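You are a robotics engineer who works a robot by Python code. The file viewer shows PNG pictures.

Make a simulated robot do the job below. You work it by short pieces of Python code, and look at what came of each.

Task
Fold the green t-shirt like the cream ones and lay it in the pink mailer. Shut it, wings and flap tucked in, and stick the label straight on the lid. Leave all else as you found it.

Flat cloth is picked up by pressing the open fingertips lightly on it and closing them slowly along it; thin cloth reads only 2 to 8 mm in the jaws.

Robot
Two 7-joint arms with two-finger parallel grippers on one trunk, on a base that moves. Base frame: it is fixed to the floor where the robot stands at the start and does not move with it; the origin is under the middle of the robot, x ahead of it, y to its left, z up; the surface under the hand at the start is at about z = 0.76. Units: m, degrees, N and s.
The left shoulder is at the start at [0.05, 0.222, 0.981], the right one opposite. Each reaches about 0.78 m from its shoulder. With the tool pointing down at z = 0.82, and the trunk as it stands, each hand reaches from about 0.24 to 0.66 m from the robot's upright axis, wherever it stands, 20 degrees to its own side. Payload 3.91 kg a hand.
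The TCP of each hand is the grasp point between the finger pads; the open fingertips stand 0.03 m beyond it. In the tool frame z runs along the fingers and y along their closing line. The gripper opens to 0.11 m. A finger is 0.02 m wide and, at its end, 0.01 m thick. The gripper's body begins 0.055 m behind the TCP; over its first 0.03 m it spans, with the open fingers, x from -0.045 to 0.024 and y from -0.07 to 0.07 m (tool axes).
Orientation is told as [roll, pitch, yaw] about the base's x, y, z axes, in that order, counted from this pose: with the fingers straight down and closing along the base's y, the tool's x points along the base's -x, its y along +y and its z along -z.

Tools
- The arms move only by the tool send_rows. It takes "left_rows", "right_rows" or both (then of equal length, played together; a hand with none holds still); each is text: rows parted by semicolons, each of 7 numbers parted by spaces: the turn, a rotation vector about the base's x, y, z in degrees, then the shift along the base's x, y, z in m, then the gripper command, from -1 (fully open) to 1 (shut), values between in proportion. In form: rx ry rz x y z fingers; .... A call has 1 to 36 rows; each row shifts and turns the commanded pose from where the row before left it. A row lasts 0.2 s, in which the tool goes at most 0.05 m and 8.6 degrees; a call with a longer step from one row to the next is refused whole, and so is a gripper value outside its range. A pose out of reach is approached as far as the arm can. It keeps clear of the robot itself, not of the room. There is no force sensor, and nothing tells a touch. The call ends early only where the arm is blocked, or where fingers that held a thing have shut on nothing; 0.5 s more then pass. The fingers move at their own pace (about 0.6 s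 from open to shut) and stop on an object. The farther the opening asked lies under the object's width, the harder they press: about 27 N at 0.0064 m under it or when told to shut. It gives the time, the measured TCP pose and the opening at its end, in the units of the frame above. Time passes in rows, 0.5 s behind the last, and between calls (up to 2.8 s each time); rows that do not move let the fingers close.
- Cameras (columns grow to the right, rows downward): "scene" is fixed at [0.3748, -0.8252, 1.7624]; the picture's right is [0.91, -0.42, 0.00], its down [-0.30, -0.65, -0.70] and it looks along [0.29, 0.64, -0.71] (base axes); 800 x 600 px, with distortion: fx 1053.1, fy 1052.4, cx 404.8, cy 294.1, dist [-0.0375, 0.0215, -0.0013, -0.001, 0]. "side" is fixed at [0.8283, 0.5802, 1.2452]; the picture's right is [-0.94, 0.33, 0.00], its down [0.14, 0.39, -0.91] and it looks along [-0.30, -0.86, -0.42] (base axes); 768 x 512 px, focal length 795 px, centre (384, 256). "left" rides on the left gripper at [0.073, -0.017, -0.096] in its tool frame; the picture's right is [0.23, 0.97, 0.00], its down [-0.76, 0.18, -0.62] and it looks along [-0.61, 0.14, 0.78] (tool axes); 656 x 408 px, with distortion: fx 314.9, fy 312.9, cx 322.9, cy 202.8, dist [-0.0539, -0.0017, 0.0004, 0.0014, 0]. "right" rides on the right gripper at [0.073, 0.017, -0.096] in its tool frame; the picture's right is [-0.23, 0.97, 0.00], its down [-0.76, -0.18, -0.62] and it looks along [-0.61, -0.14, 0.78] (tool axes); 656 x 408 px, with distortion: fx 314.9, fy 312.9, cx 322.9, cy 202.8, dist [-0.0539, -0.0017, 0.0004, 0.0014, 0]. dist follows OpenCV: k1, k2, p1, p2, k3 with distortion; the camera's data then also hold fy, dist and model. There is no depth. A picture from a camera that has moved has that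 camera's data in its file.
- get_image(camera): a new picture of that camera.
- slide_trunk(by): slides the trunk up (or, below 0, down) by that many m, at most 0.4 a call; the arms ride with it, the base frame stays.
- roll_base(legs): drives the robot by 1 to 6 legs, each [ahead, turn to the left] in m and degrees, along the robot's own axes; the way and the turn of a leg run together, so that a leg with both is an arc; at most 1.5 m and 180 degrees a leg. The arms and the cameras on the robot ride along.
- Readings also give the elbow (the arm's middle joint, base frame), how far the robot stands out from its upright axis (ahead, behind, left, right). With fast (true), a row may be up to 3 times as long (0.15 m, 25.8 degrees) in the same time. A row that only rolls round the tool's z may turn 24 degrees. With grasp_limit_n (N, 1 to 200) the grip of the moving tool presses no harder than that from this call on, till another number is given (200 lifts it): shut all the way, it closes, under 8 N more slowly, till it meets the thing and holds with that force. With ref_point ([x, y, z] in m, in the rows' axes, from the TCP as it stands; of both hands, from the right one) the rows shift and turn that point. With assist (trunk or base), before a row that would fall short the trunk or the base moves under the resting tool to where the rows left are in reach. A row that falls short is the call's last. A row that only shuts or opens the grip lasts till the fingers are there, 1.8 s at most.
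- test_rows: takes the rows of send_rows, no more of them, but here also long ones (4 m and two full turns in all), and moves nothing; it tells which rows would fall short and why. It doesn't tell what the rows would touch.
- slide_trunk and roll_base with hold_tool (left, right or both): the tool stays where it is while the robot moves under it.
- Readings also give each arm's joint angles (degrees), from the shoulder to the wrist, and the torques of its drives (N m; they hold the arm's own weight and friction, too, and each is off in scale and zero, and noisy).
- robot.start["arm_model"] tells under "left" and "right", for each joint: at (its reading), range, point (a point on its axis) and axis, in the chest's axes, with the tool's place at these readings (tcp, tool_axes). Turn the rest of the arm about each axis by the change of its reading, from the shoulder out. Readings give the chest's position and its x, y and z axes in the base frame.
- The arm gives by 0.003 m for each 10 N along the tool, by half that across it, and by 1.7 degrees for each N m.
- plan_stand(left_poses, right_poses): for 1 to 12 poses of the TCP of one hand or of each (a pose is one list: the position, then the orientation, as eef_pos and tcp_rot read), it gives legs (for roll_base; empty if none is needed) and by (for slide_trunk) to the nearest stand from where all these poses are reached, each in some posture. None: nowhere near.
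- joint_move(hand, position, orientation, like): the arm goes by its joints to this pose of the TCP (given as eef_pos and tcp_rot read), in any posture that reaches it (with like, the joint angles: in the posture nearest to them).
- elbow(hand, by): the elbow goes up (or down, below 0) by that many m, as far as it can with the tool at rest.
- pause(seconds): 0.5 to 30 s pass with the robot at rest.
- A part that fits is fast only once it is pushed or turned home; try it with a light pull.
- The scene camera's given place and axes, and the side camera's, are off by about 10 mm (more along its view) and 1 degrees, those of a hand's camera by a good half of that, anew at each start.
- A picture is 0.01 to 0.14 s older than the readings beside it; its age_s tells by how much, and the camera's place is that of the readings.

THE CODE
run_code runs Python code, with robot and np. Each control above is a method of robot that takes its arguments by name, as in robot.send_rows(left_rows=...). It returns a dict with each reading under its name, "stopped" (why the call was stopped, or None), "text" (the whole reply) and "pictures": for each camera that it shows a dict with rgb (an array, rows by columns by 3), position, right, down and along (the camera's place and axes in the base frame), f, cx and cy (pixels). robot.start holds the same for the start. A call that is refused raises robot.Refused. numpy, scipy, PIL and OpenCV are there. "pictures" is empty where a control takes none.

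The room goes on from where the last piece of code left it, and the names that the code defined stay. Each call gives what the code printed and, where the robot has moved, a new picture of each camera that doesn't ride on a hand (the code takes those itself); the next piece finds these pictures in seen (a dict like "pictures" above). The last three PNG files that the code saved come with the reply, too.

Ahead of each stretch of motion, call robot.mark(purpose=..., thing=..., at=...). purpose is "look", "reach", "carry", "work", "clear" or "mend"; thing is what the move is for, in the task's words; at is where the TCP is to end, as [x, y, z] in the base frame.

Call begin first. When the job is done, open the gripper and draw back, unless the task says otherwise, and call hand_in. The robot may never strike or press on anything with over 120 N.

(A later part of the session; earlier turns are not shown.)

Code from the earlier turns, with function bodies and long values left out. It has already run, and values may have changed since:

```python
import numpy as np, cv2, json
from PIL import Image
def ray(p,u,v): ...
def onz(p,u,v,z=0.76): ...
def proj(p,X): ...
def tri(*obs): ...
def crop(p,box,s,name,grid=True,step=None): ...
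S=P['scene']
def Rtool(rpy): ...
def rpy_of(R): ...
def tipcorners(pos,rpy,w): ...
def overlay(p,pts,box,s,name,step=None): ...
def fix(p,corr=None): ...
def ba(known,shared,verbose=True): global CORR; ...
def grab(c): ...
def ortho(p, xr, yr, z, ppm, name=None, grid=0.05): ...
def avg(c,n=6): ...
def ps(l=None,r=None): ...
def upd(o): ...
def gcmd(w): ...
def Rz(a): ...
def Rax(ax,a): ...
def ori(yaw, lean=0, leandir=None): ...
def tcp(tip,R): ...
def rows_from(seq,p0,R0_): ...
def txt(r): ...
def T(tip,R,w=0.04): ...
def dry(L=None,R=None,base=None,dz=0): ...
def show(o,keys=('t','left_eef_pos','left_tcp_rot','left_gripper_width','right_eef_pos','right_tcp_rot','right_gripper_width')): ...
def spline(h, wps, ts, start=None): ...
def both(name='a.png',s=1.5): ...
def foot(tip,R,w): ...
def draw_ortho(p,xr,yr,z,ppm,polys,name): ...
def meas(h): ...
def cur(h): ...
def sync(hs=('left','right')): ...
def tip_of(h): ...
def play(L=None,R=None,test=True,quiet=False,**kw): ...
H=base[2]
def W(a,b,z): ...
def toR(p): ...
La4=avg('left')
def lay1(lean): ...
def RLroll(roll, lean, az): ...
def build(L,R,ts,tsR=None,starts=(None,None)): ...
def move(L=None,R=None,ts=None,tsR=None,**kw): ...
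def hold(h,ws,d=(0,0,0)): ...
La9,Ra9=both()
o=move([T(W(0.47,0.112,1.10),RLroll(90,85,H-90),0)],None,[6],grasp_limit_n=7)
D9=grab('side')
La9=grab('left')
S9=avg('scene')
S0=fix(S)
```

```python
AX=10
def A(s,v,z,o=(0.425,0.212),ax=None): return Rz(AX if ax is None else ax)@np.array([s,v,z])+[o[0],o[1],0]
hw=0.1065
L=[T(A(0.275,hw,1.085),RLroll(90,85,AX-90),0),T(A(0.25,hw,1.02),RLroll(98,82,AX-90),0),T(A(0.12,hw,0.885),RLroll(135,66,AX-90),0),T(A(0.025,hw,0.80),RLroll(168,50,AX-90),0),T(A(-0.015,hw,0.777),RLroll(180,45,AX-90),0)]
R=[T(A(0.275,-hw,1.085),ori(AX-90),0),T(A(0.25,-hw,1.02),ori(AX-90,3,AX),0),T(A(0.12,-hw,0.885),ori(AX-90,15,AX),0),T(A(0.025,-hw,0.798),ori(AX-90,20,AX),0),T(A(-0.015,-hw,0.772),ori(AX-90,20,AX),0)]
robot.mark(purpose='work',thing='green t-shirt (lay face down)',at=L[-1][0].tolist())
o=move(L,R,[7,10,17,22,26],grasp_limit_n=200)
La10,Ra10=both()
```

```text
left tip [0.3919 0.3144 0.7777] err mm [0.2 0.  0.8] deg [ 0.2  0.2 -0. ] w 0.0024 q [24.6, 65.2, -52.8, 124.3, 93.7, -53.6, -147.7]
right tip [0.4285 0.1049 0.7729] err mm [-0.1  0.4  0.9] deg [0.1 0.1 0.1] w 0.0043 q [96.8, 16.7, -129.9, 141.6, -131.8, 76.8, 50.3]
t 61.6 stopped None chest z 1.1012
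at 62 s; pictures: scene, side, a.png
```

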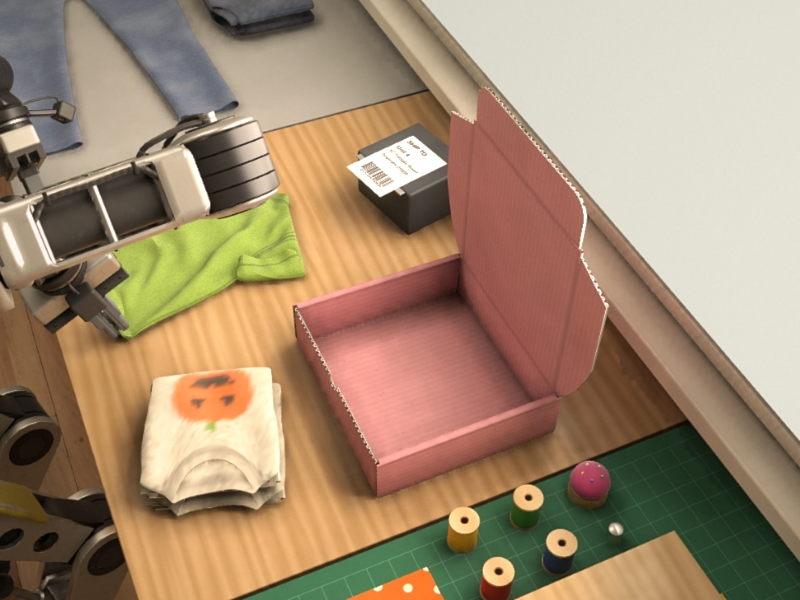

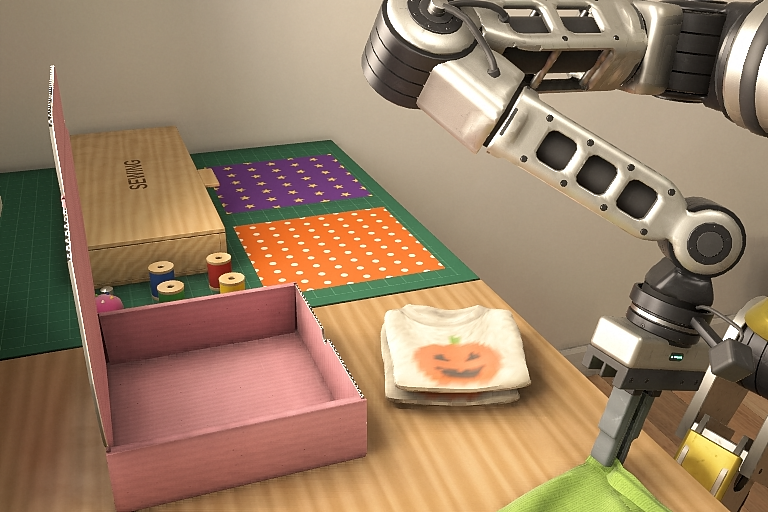

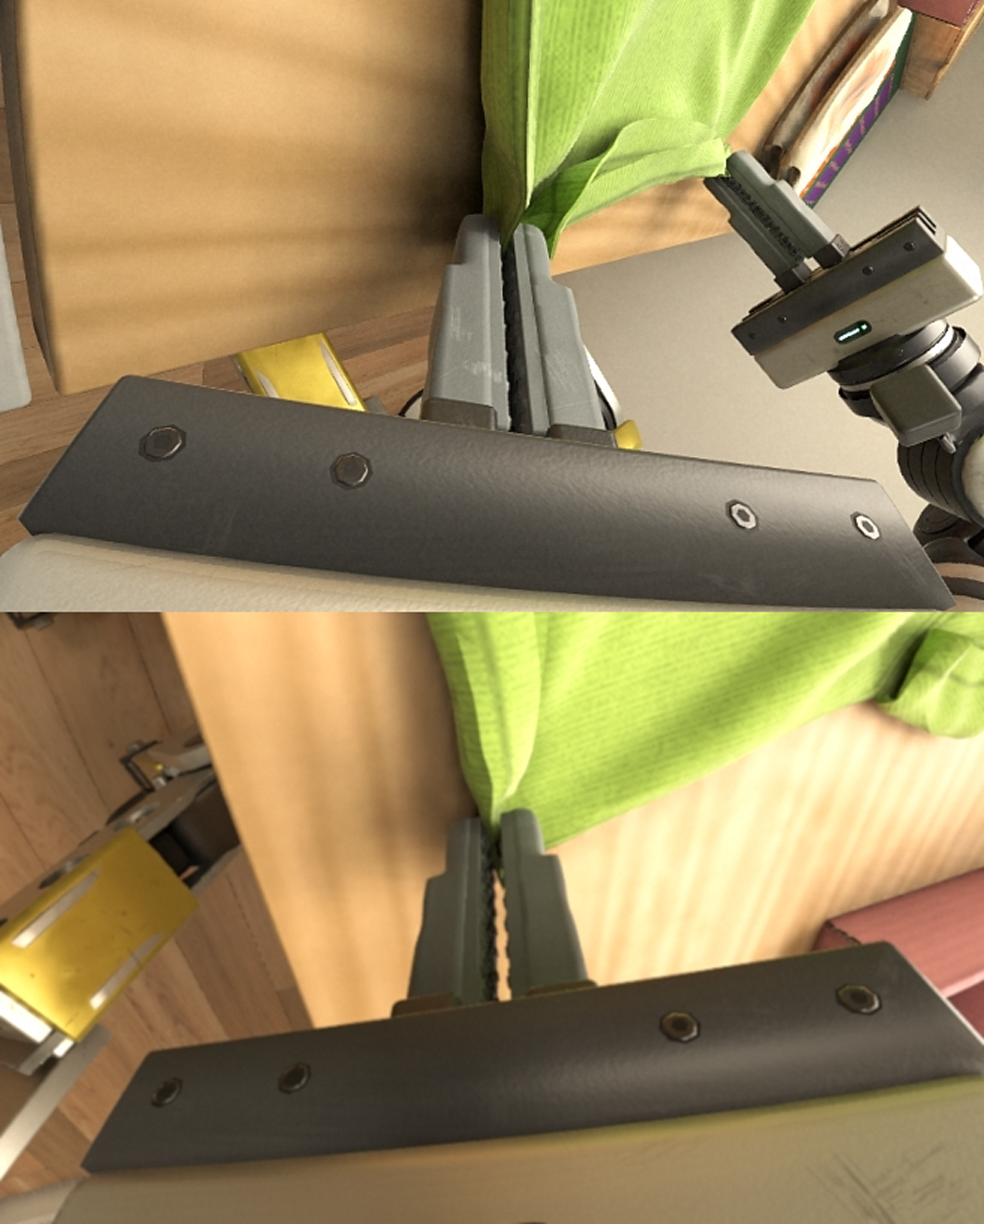

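```python
S10=avg('scene');ortho(S10,(0.34,0.80),(0.02,0.46),0.766,2200,'a.png');ortho(La10,(0.34,0.56),(0.06,0.38),0.768,3000,'b.png');
```

```text
at 65 s; pictures: a.png, b.png
```

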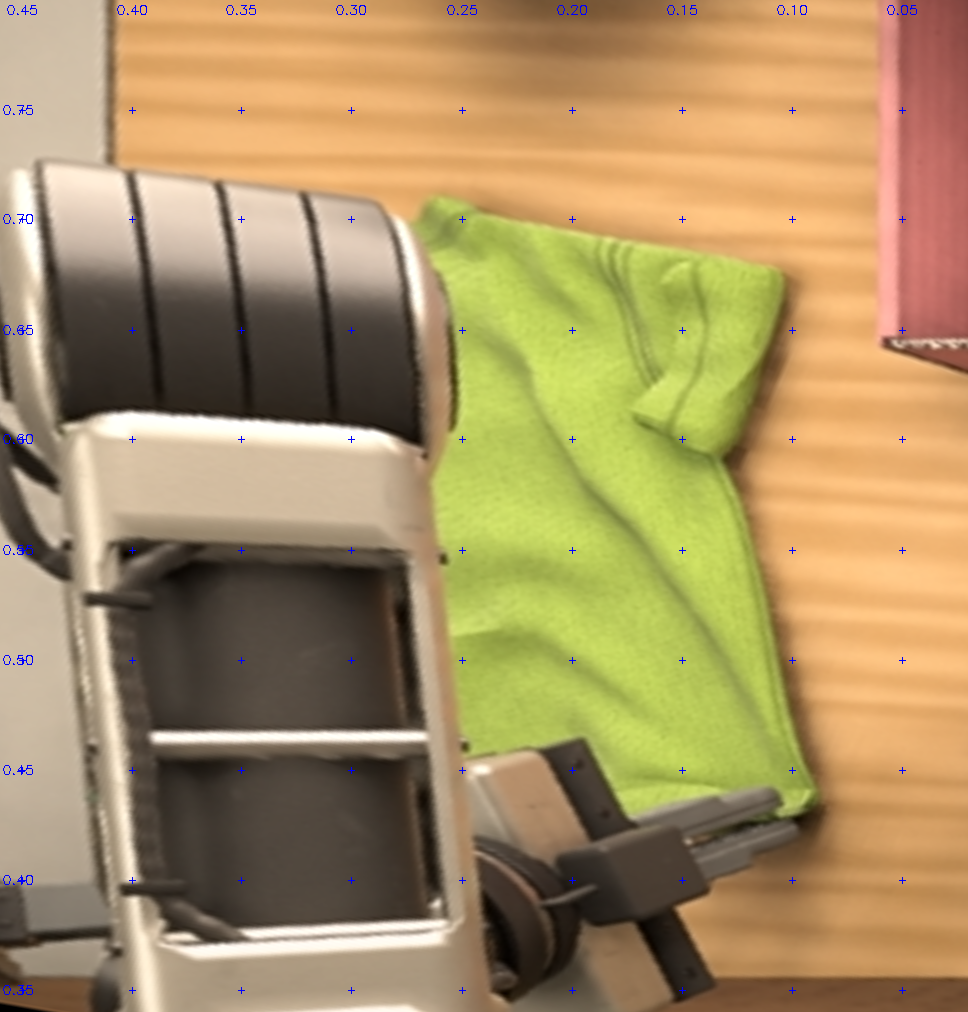

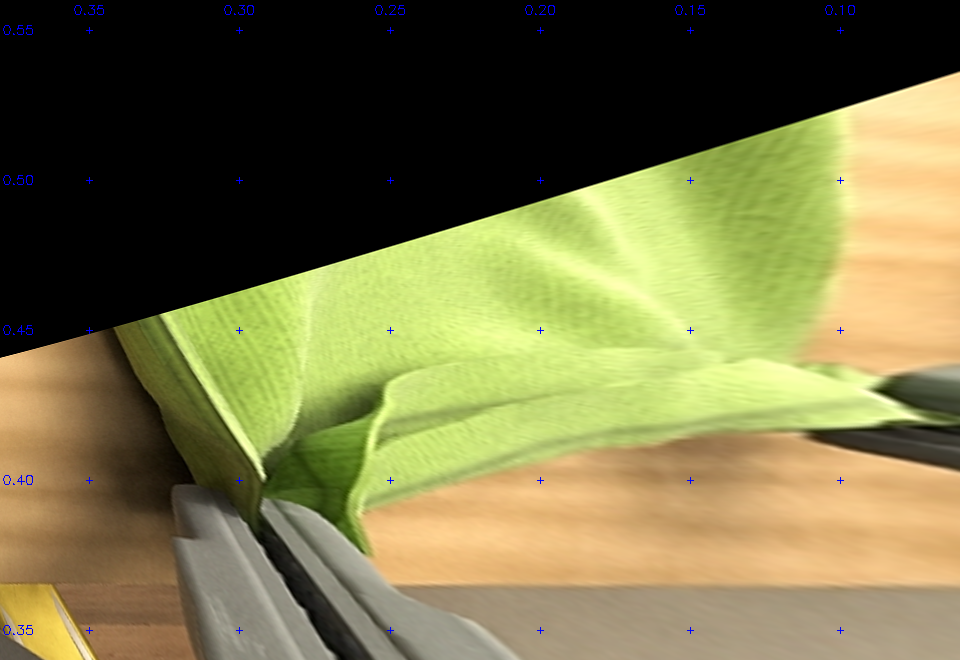

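```python
Rl=RLroll(180,45,AX-90)
L=[T(A(-0.015,hw+0.006,0.777),Rl,0),T(A(-0.015,hw+0.008,0.777),Rl,0.017),T(A(-0.015,hw+0.035,0.79),Rl,0.02),T(A(0.05,hw+0.04,0.87),RLroll(175,28,AX-90),0.03),T(A(0.27,0.13,0.94),ori(-165),0.03)]
Rr=ori(AX-90,20,AX)
R=[T(A(-0.015,-hw,0.771),Rr,0),T(A(-0.015,-hw,0.773),Rr,0.026),T(A(-0.02,-hw,0.80),ori(AX-90,17,AX),0.03),T(A(-0.01,-0.09,0.86),ori(AX-55,10,AX),0.03),T(A(0.02,-0.05,0.92),ori(15),0.03)]
dry(L,R)
robot.mark(purpose='clear',thing='green t-shirt',at=L[-1][0].tolist())
o=move(L,R,[2,5,8,14,23])
La11,Ra11=both()
ortho(La11,(0.34,0.80),(0.02,0.48),0.766,2000,'b.png');ortho(Ra11,(0.34,0.80),(0.02,0.48),0.766,2000,'c.png');
```

```text
every row is in reach
Traceback (most recent call last):
  File "code42", line 8, in <module>
    o=move(L,R,[2,5,8,14,23])
  File "code33", line 14, in move
    if n<=36: return play(a,b,**kw)
                     ~~~~^^^^^^^^^^
  File "code20", line 19, in play
    if 'every row is in reach' not in t_: raise ValueError(t_)
                                          ^^^^^^^^^^^^^^^^^^^^
ValueError: right hand would fall short: row 10 (row 10: joint 4 at its end (1 is at the shoulder); short by 0.007 m and 2.0 degrees; another posture of the arm reaches the last pose; with assist the robot looks for a place from which the rows are in reach)
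at 65 s; pictures: scene, side
```

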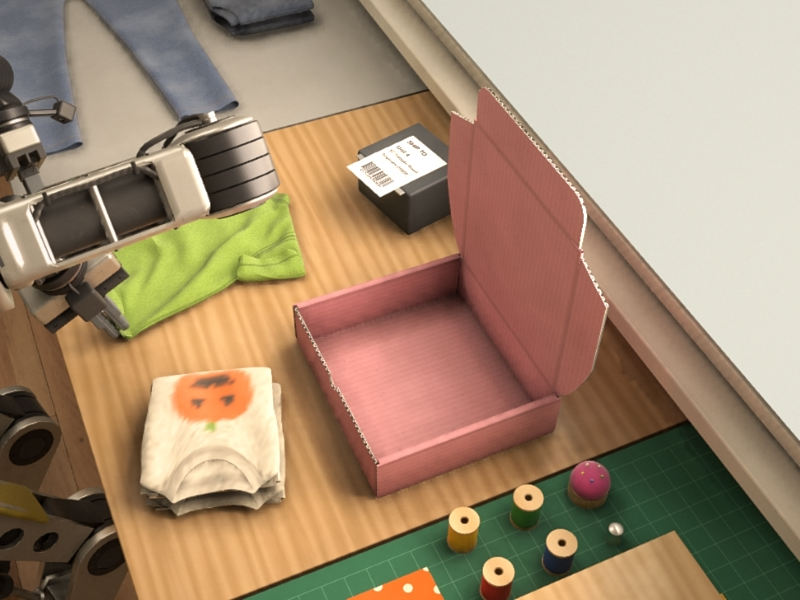

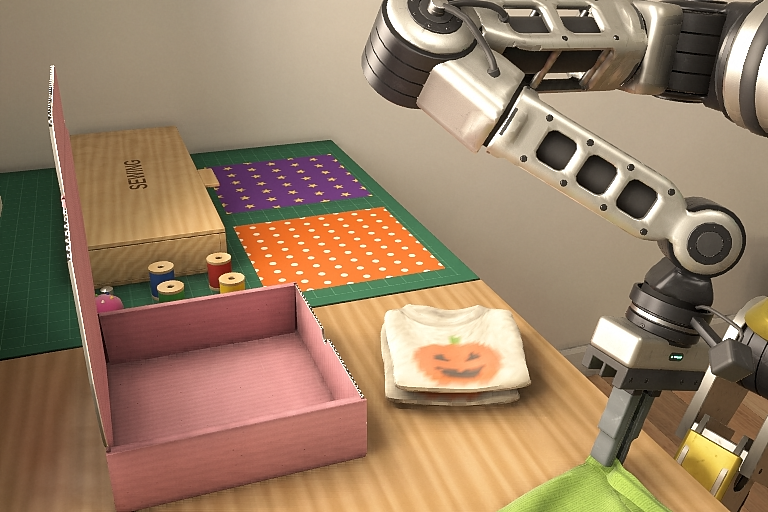

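```python
R=[T(A(-0.015,-hw,0.771),Rr,0),T(A(-0.015,-hw,0.773),Rr,0.026),T(A(-0.017,-hw,0.80),ori(AX-90,10,AX),0.03),T(A(0.0,-0.085,0.86),ori(AX-55,0,AX),0.03),T(A(0.02,-0.05,0.92),ori(15),0.03)]
o=move(L,R,[2,5,8,14,23])
La11,Ra11=both()
ortho(La11,(0.34,0.80),(0.02,0.48),0.766,2000,'b.png');ortho(Ra11,(0.34,0.80),(0.02,0.48),0.766,2000,'c.png');
```

```text
left tip [0.669  0.3867 0.9416] err mm [ 0.6 -0.2  1.6] deg [ 0.  -0.1  0. ] w 0.0299 q [87.7, 12.9, -70.4, 53.7, 76.5, -103.8, -142.0]
right tip [0.4538 0.1664 0.9206] err mm [0.4 0.1 0.6] deg [ 0.1 -0.1 -0.2] w 0.0287 q [113.9, 23.6, -104.7, 122.5, -73.7, 74.7, -85.2]
t 70.7 stopped None chest z 1.1018
at 71 s; pictures: scene, side, a.png, b.png, c.png
```

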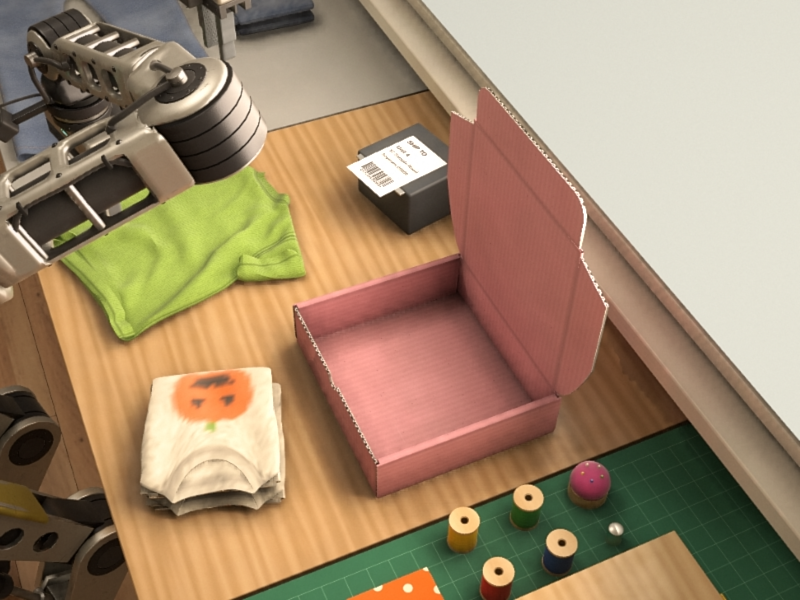

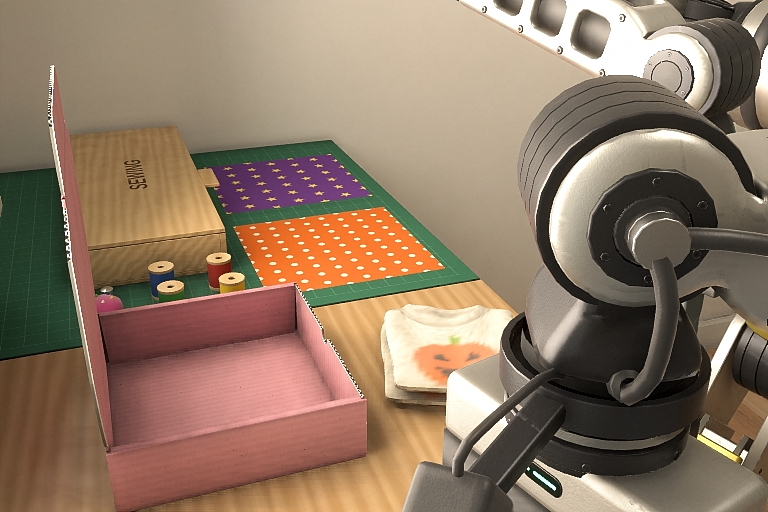

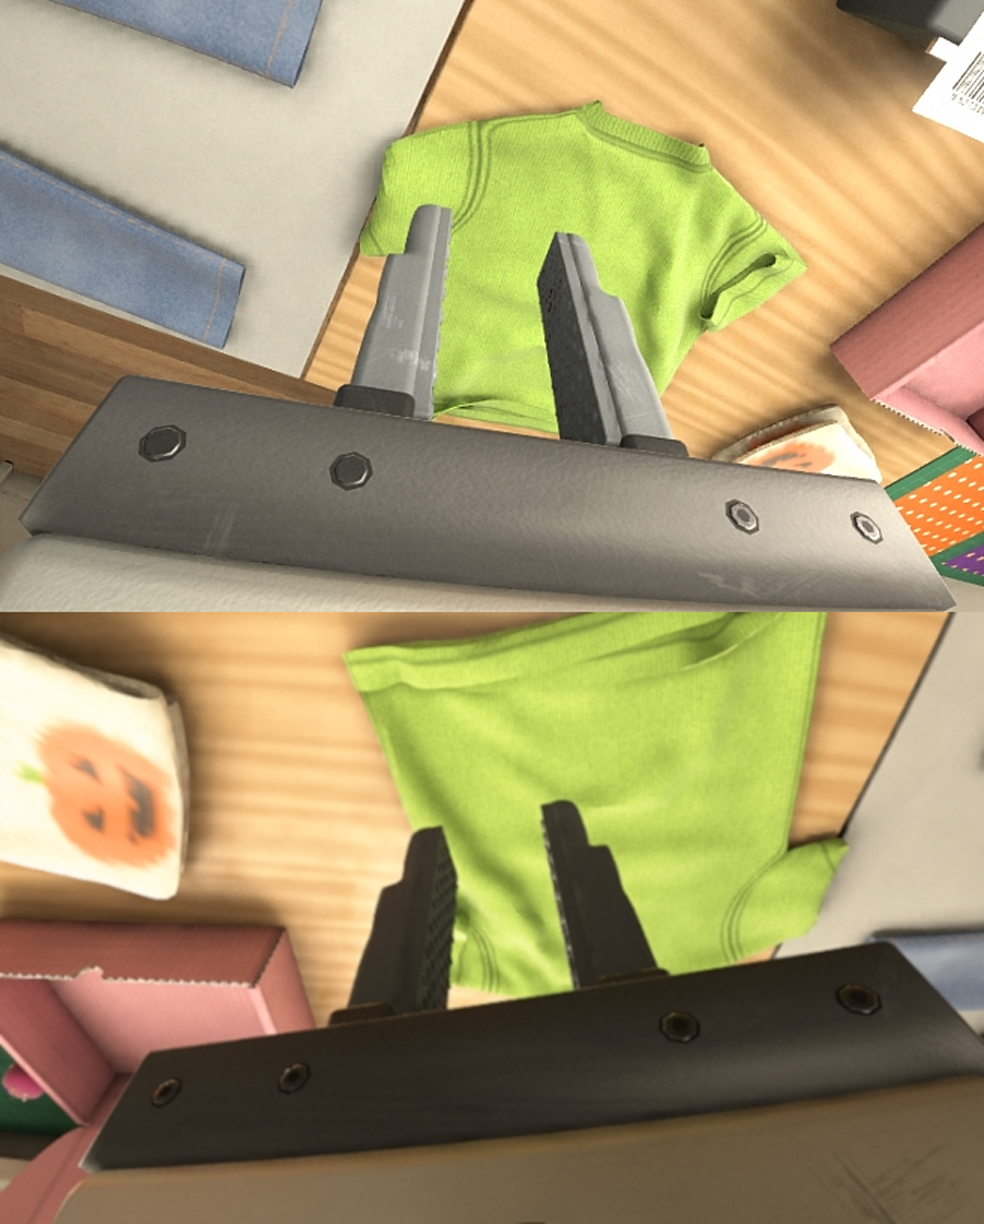

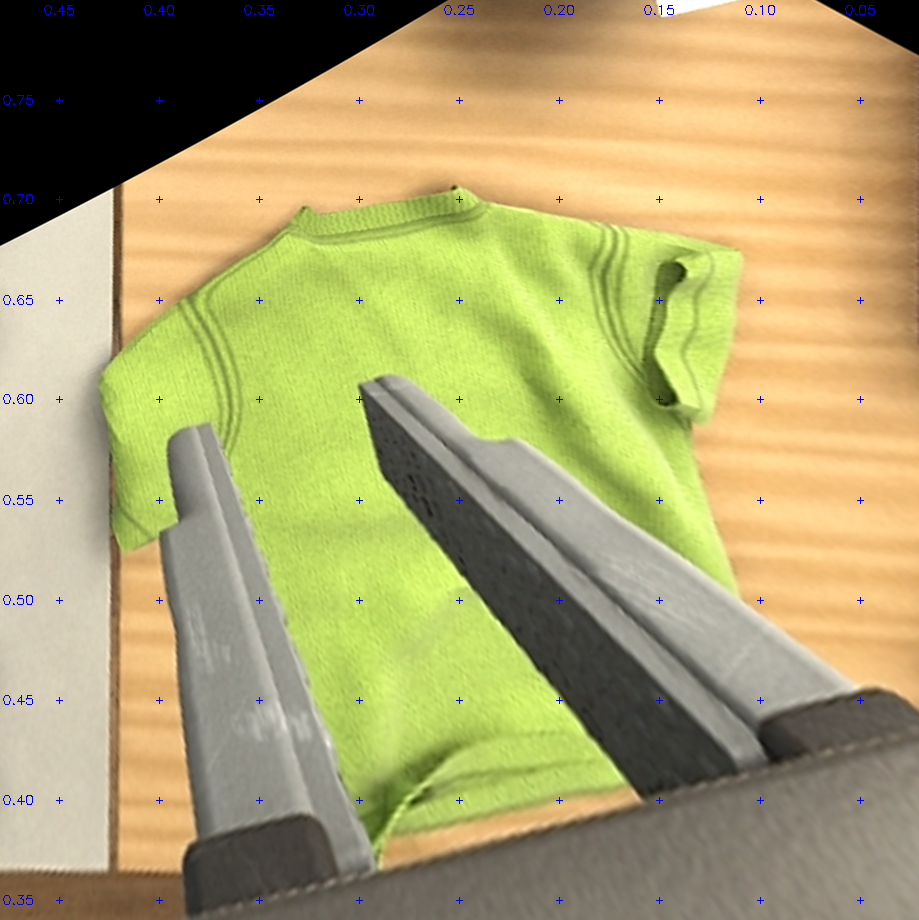

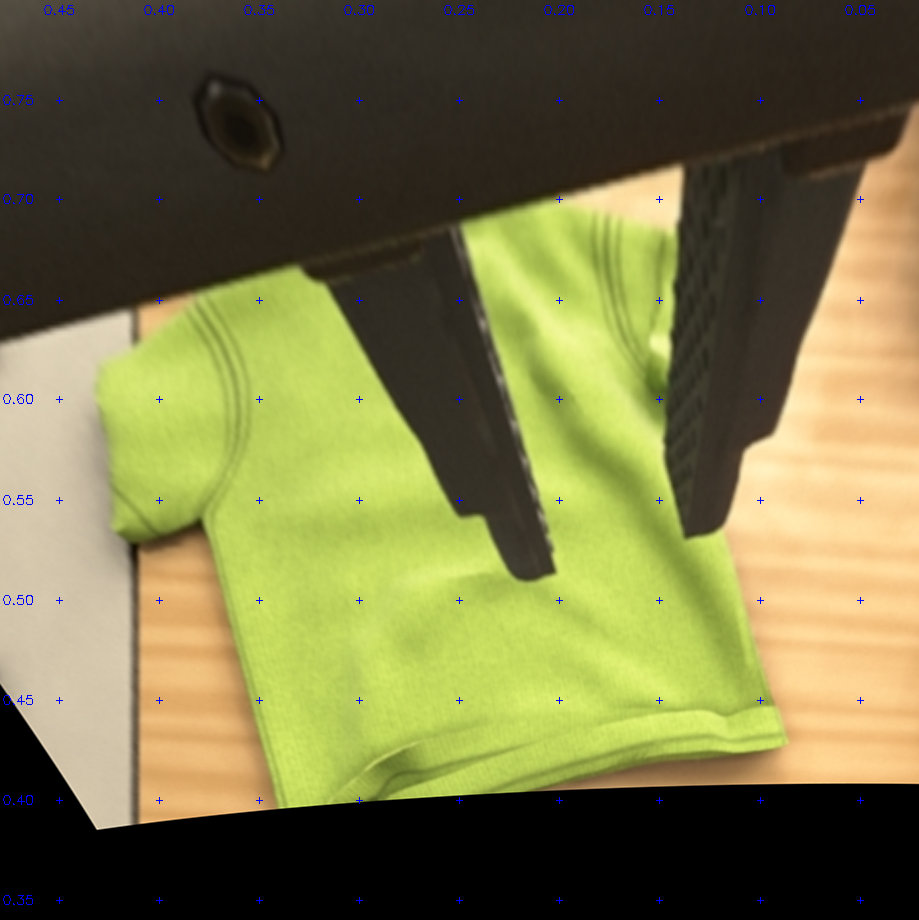

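```python
La11=avg('left');Ra11=avg('right');S11=avg('scene')
crop(La11,(440,120,560,240),8,'a.png',step=10);crop(Ra11,(210,0,570,90),4,'b.png');crop(S11,(40,150,320,350),4.5,'c.png')
```

```text
at 71 s; pictures: a.png, b.png, c.png
```

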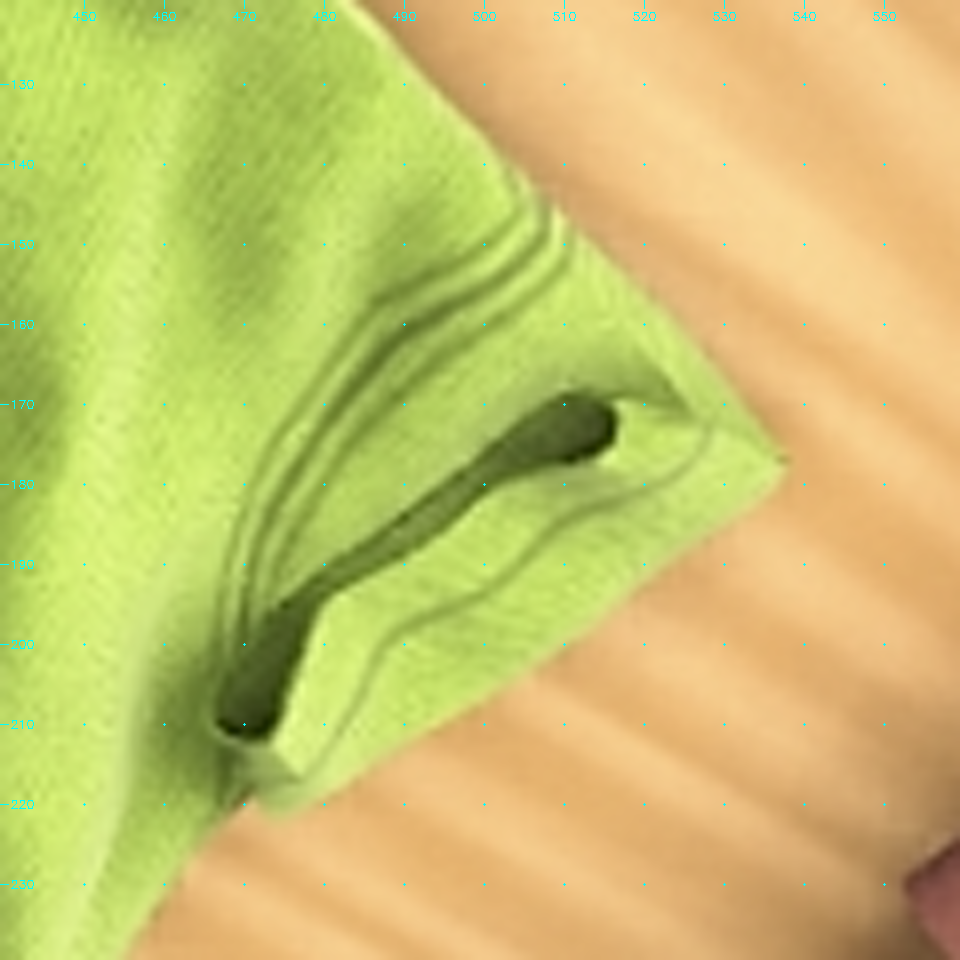

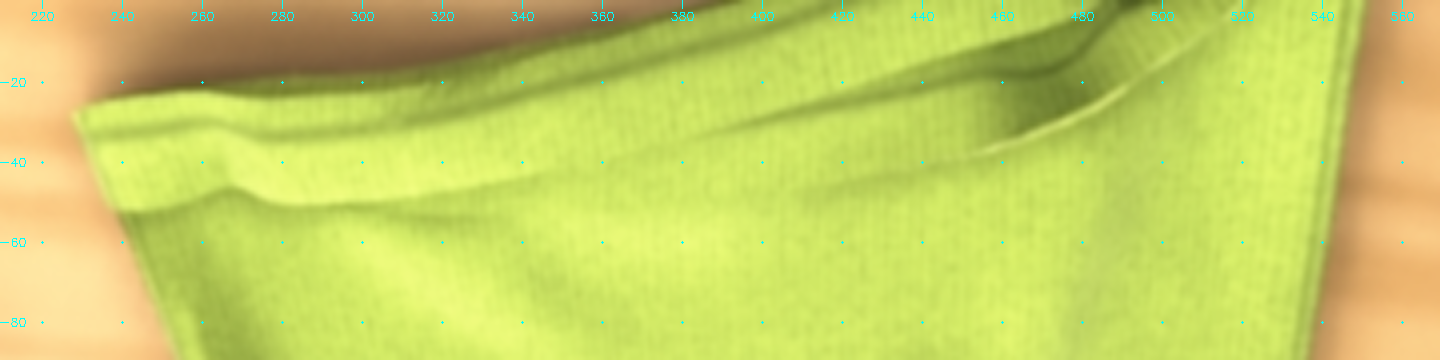

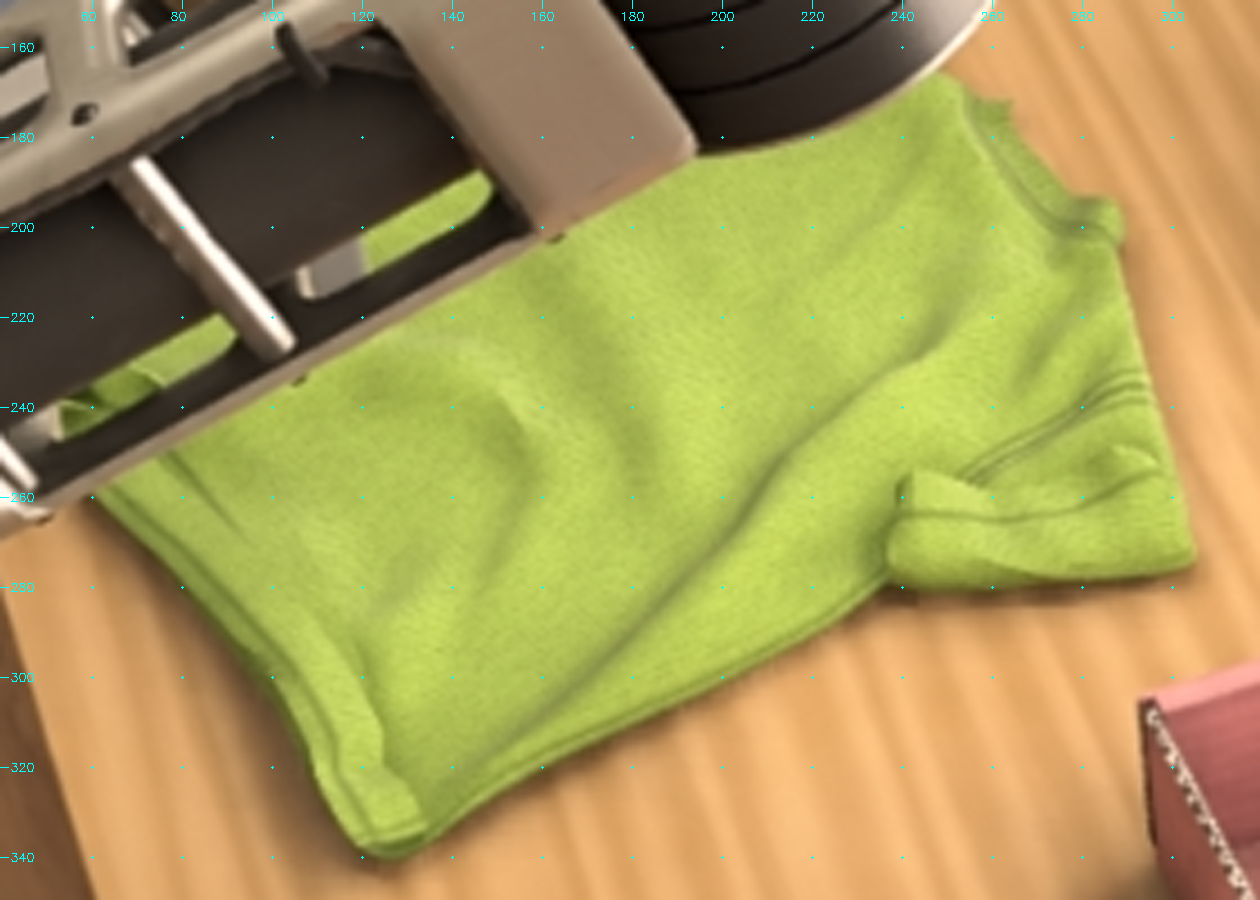

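```python
SO=(0.567,0.255);SA=14.6
def Sh(s,v,z): return A(s,v,z,SO,SA)
def toS(p): return Rz(-SA)@(np.array(p)-[SO[0],SO[1],0])
RLf=ori(SA-180);RRn=ori(SA)
L=[T(Sh(0.05,0.0,0.80),RLf,0.08),T(Sh(0.045,0.0,0.7612),RLf,0.08)]
R=[T(Sh(-0.112,-0.03,0.79),RRn,0.11),T(Sh(-0.114,-0.03,0.7635),RRn,0.11)]
R2=[T(Sh(-0.135,-0.03,0.7625),RRn,0.11),T(Sh(-0.195,-0.03,0.7625),RRn,0.11),T(Sh(-0.208,-0.03,0.768),RRn,0.11),T(Sh(-0.205,-0.02,0.80),RRn,0.09)]
dry(L+[L[-1]]*4,R+R2)
robot.mark(purpose='work',thing='green t-shirt (smooth the hem)',at=R2[-1][0].tolist())
o=move(L,R,[7,11])
La12,Ra12=both()
```

```text
every row is in reach
left tip [0.6117 0.2667 0.7628] err mm [1.3 0.3 1.6] deg [0.1 0.2 0.5] w 0.0801 q [67.3, 8.6, -78.0, 70.2, 66.2, -90.2, -121.5]
right tip [0.4648 0.1976 0.7646] err mm [0.6 0.3 1.1] deg [0.1 0.  0.2] w 0.11 q [95.6, 12.7, -119.1, 110.9, -94.9, 62.0, -81.1]
t 73.2 stopped None chest z 1.1019
at 73 s; pictures: scene, side, a.png
```

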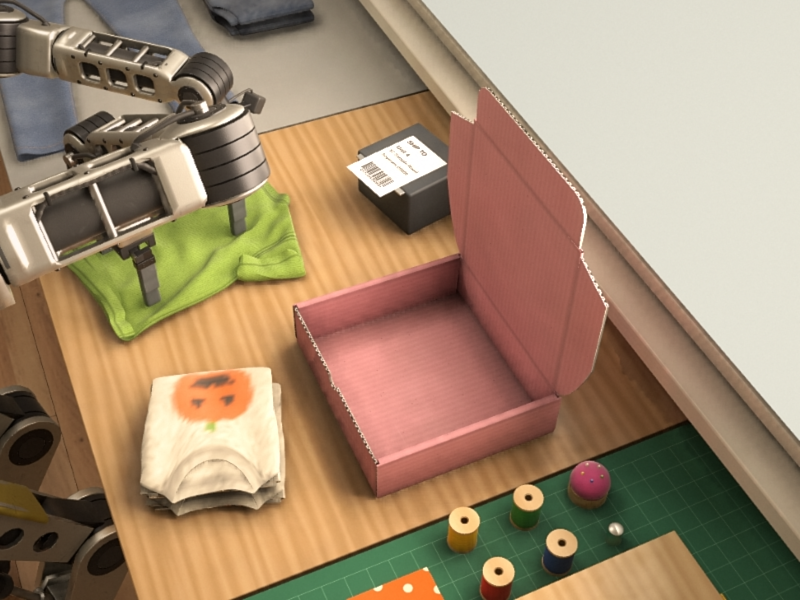

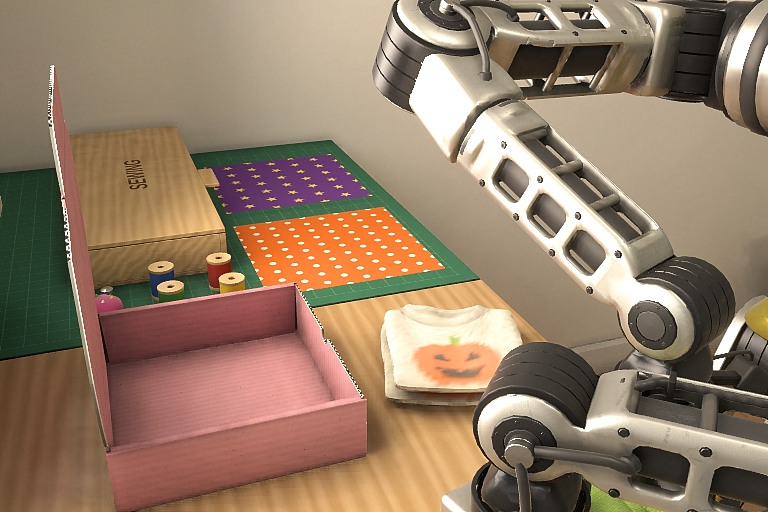

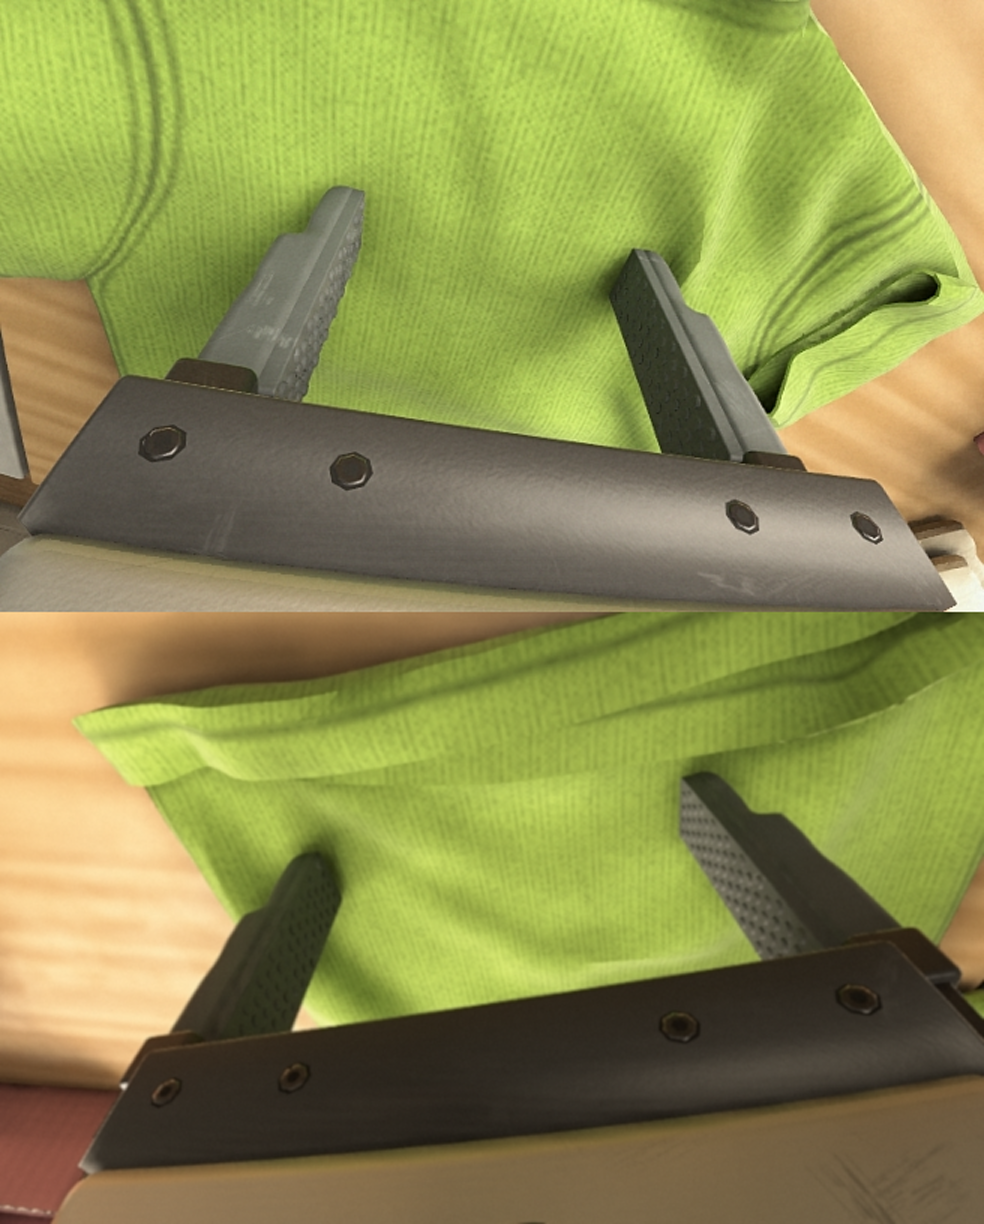

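```python
R2=[T(Sh(-0.122,-0.03,0.7624),RRn,0.11),T(Sh(-0.192,-0.03,0.7624),RRn,0.11),T(Sh(-0.208,-0.03,0.766),RRn,0.11),T(Sh(-0.205,-0.025,0.81),RRn,0.10)]
L2=[T(Sh(0.045,0.0,0.7595),RLf,0.08)]*4
o=move(L2,R2,[2,10,12,15])
La12,Ra12=both();S12=grab('scene');ortho(S12,(0.34,0.74),(0.04,0.44),0.766,2200,'b.png');
```

```text
left tip [0.6117 0.2667 0.7625] err mm [1.3 0.4 3. ] deg [0.  0.2 0.5] w 0.0801 q [67.3, 8.7, -77.9, 70.2, 66.2, -90.2, -121.5]
right tip [0.3744 0.1793 0.811 ] err mm [-0.5  0.1  1. ] deg [0.1 0.  0.1] w 0.0991 q [100.3, 9.2, -113.4, 128.4, -95.6, 66.6, -60.7]
t 76.8 stopped None chest z 1.1013
at 77 s; pictures: scene, side, a.png, b.png
```

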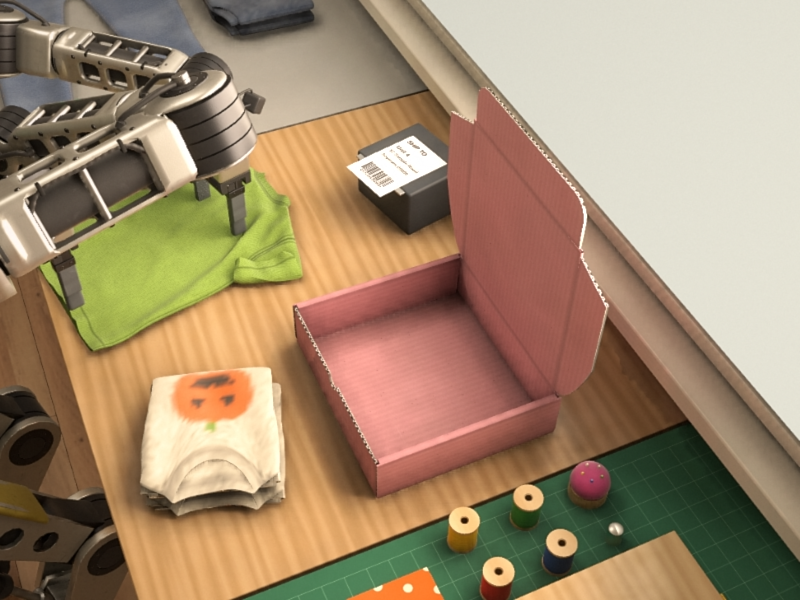

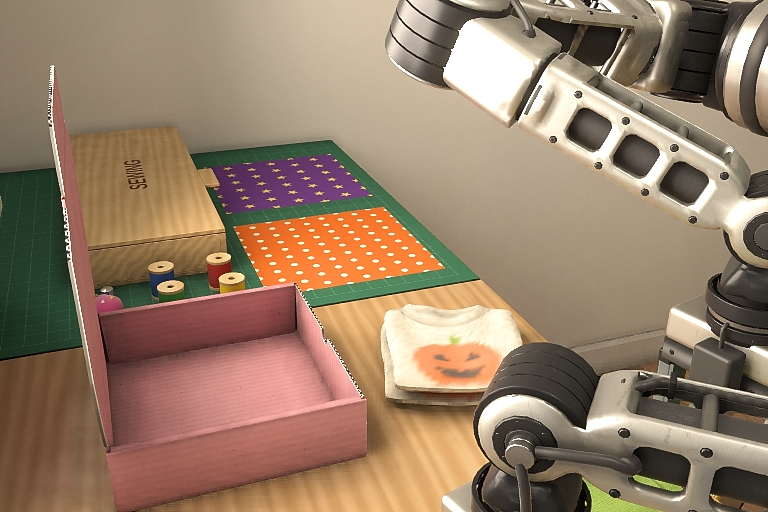

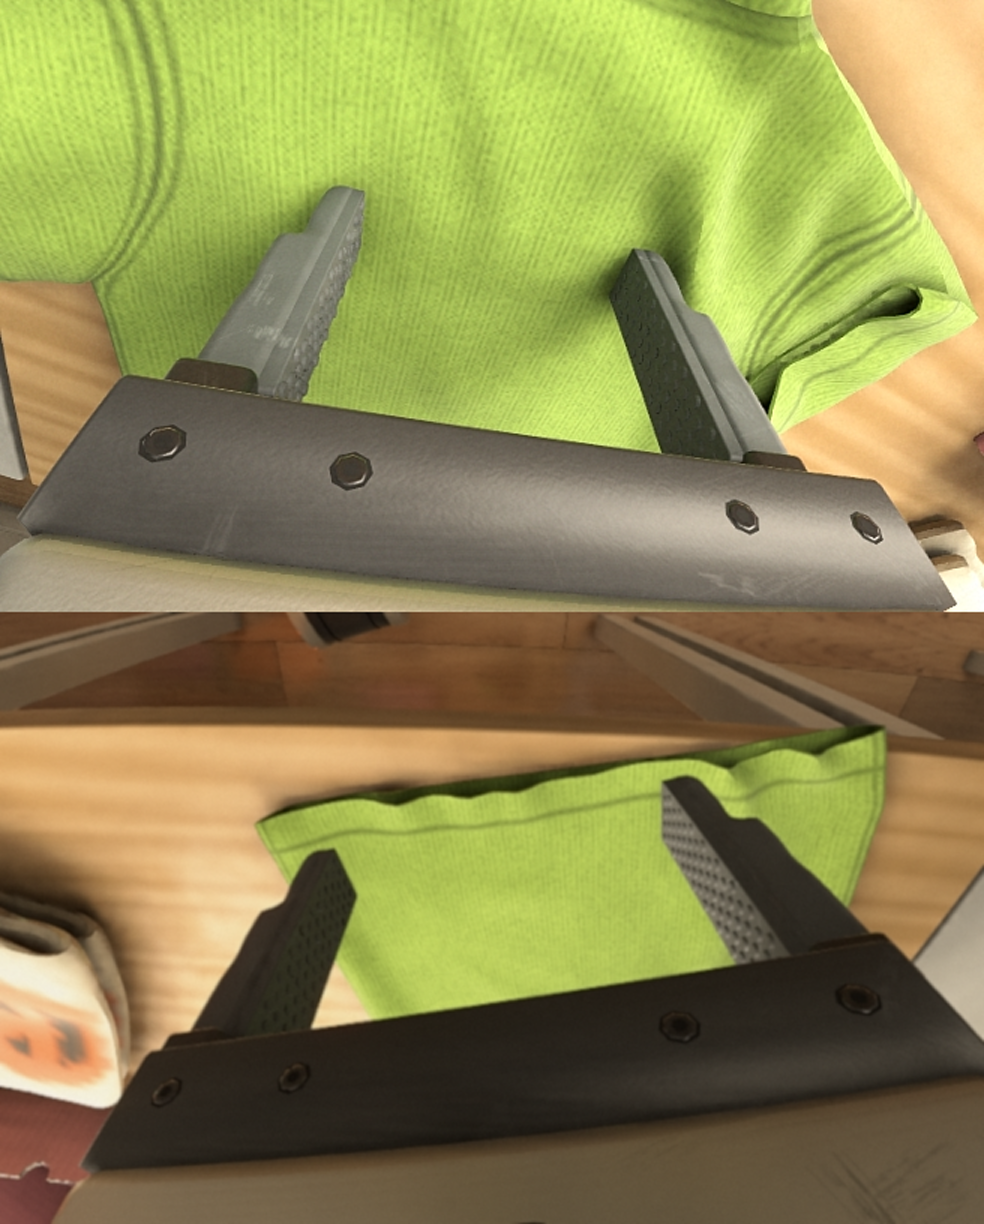

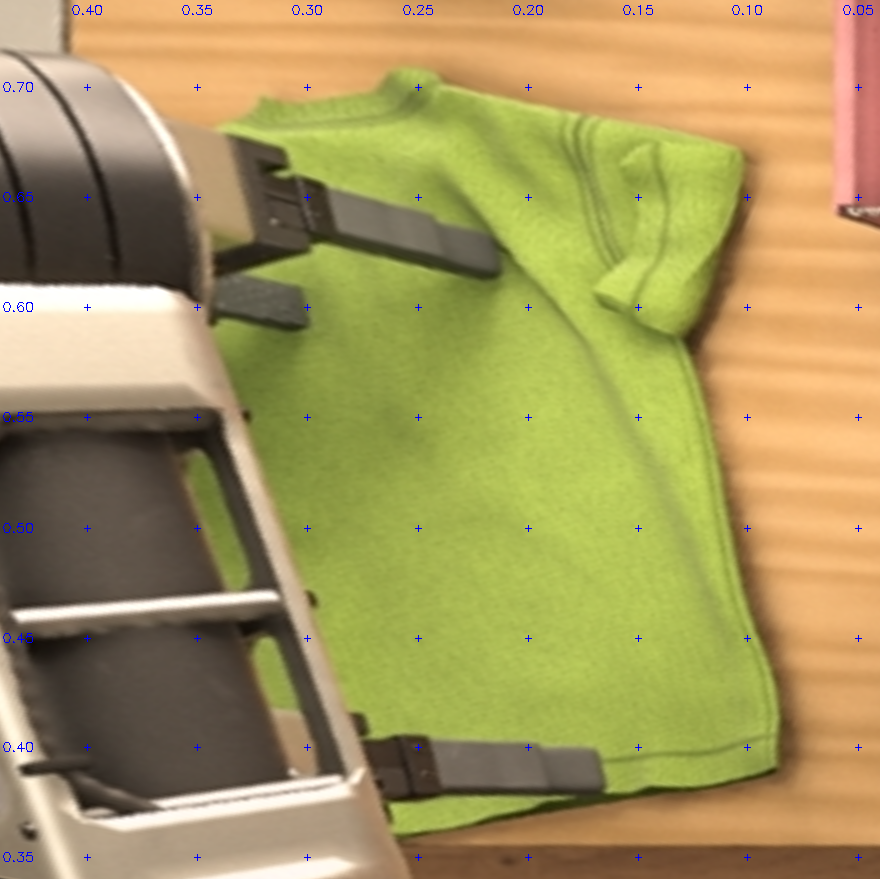

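```python
def sortho(p,sr,vr,z,ppm,name,marks=()):
    M=Rz(-SA);q=dict(p);q['position']=M@(p['position']-[SO[0],SO[1],0])
    for k in('right','down','along'): q[k]=M@p[k]
    return draw_ortho(q,sr,vr,z,ppm,marks,name)
lines=[[(-0.22,v),(0.16,v)] for v in(0.069,-0.069)]
a=sortho(Ra12,(-0.25,0.17),(-0.2,0.2),0.765,1700,'a.png',lines);b=sortho(La11,(-0.25,0.17),(-0.2,0.2),0.765,1700,'a.png',lines)
Image.fromarray(np.hstack([a,b])).save('a.png')
a=sortho(S12,(-0.25,0.17),(-0.2,0.2),0.765,1700,'b.png',lines);b=sortho(La12,(-0.25,0.17),(-0.2,0.2),0.765,1700,'b.png',lines)
Image.fromarray(np.hstack([a,b])).save('b.png')
```

```text
at 77 s; pictures: a.png, b.png
```

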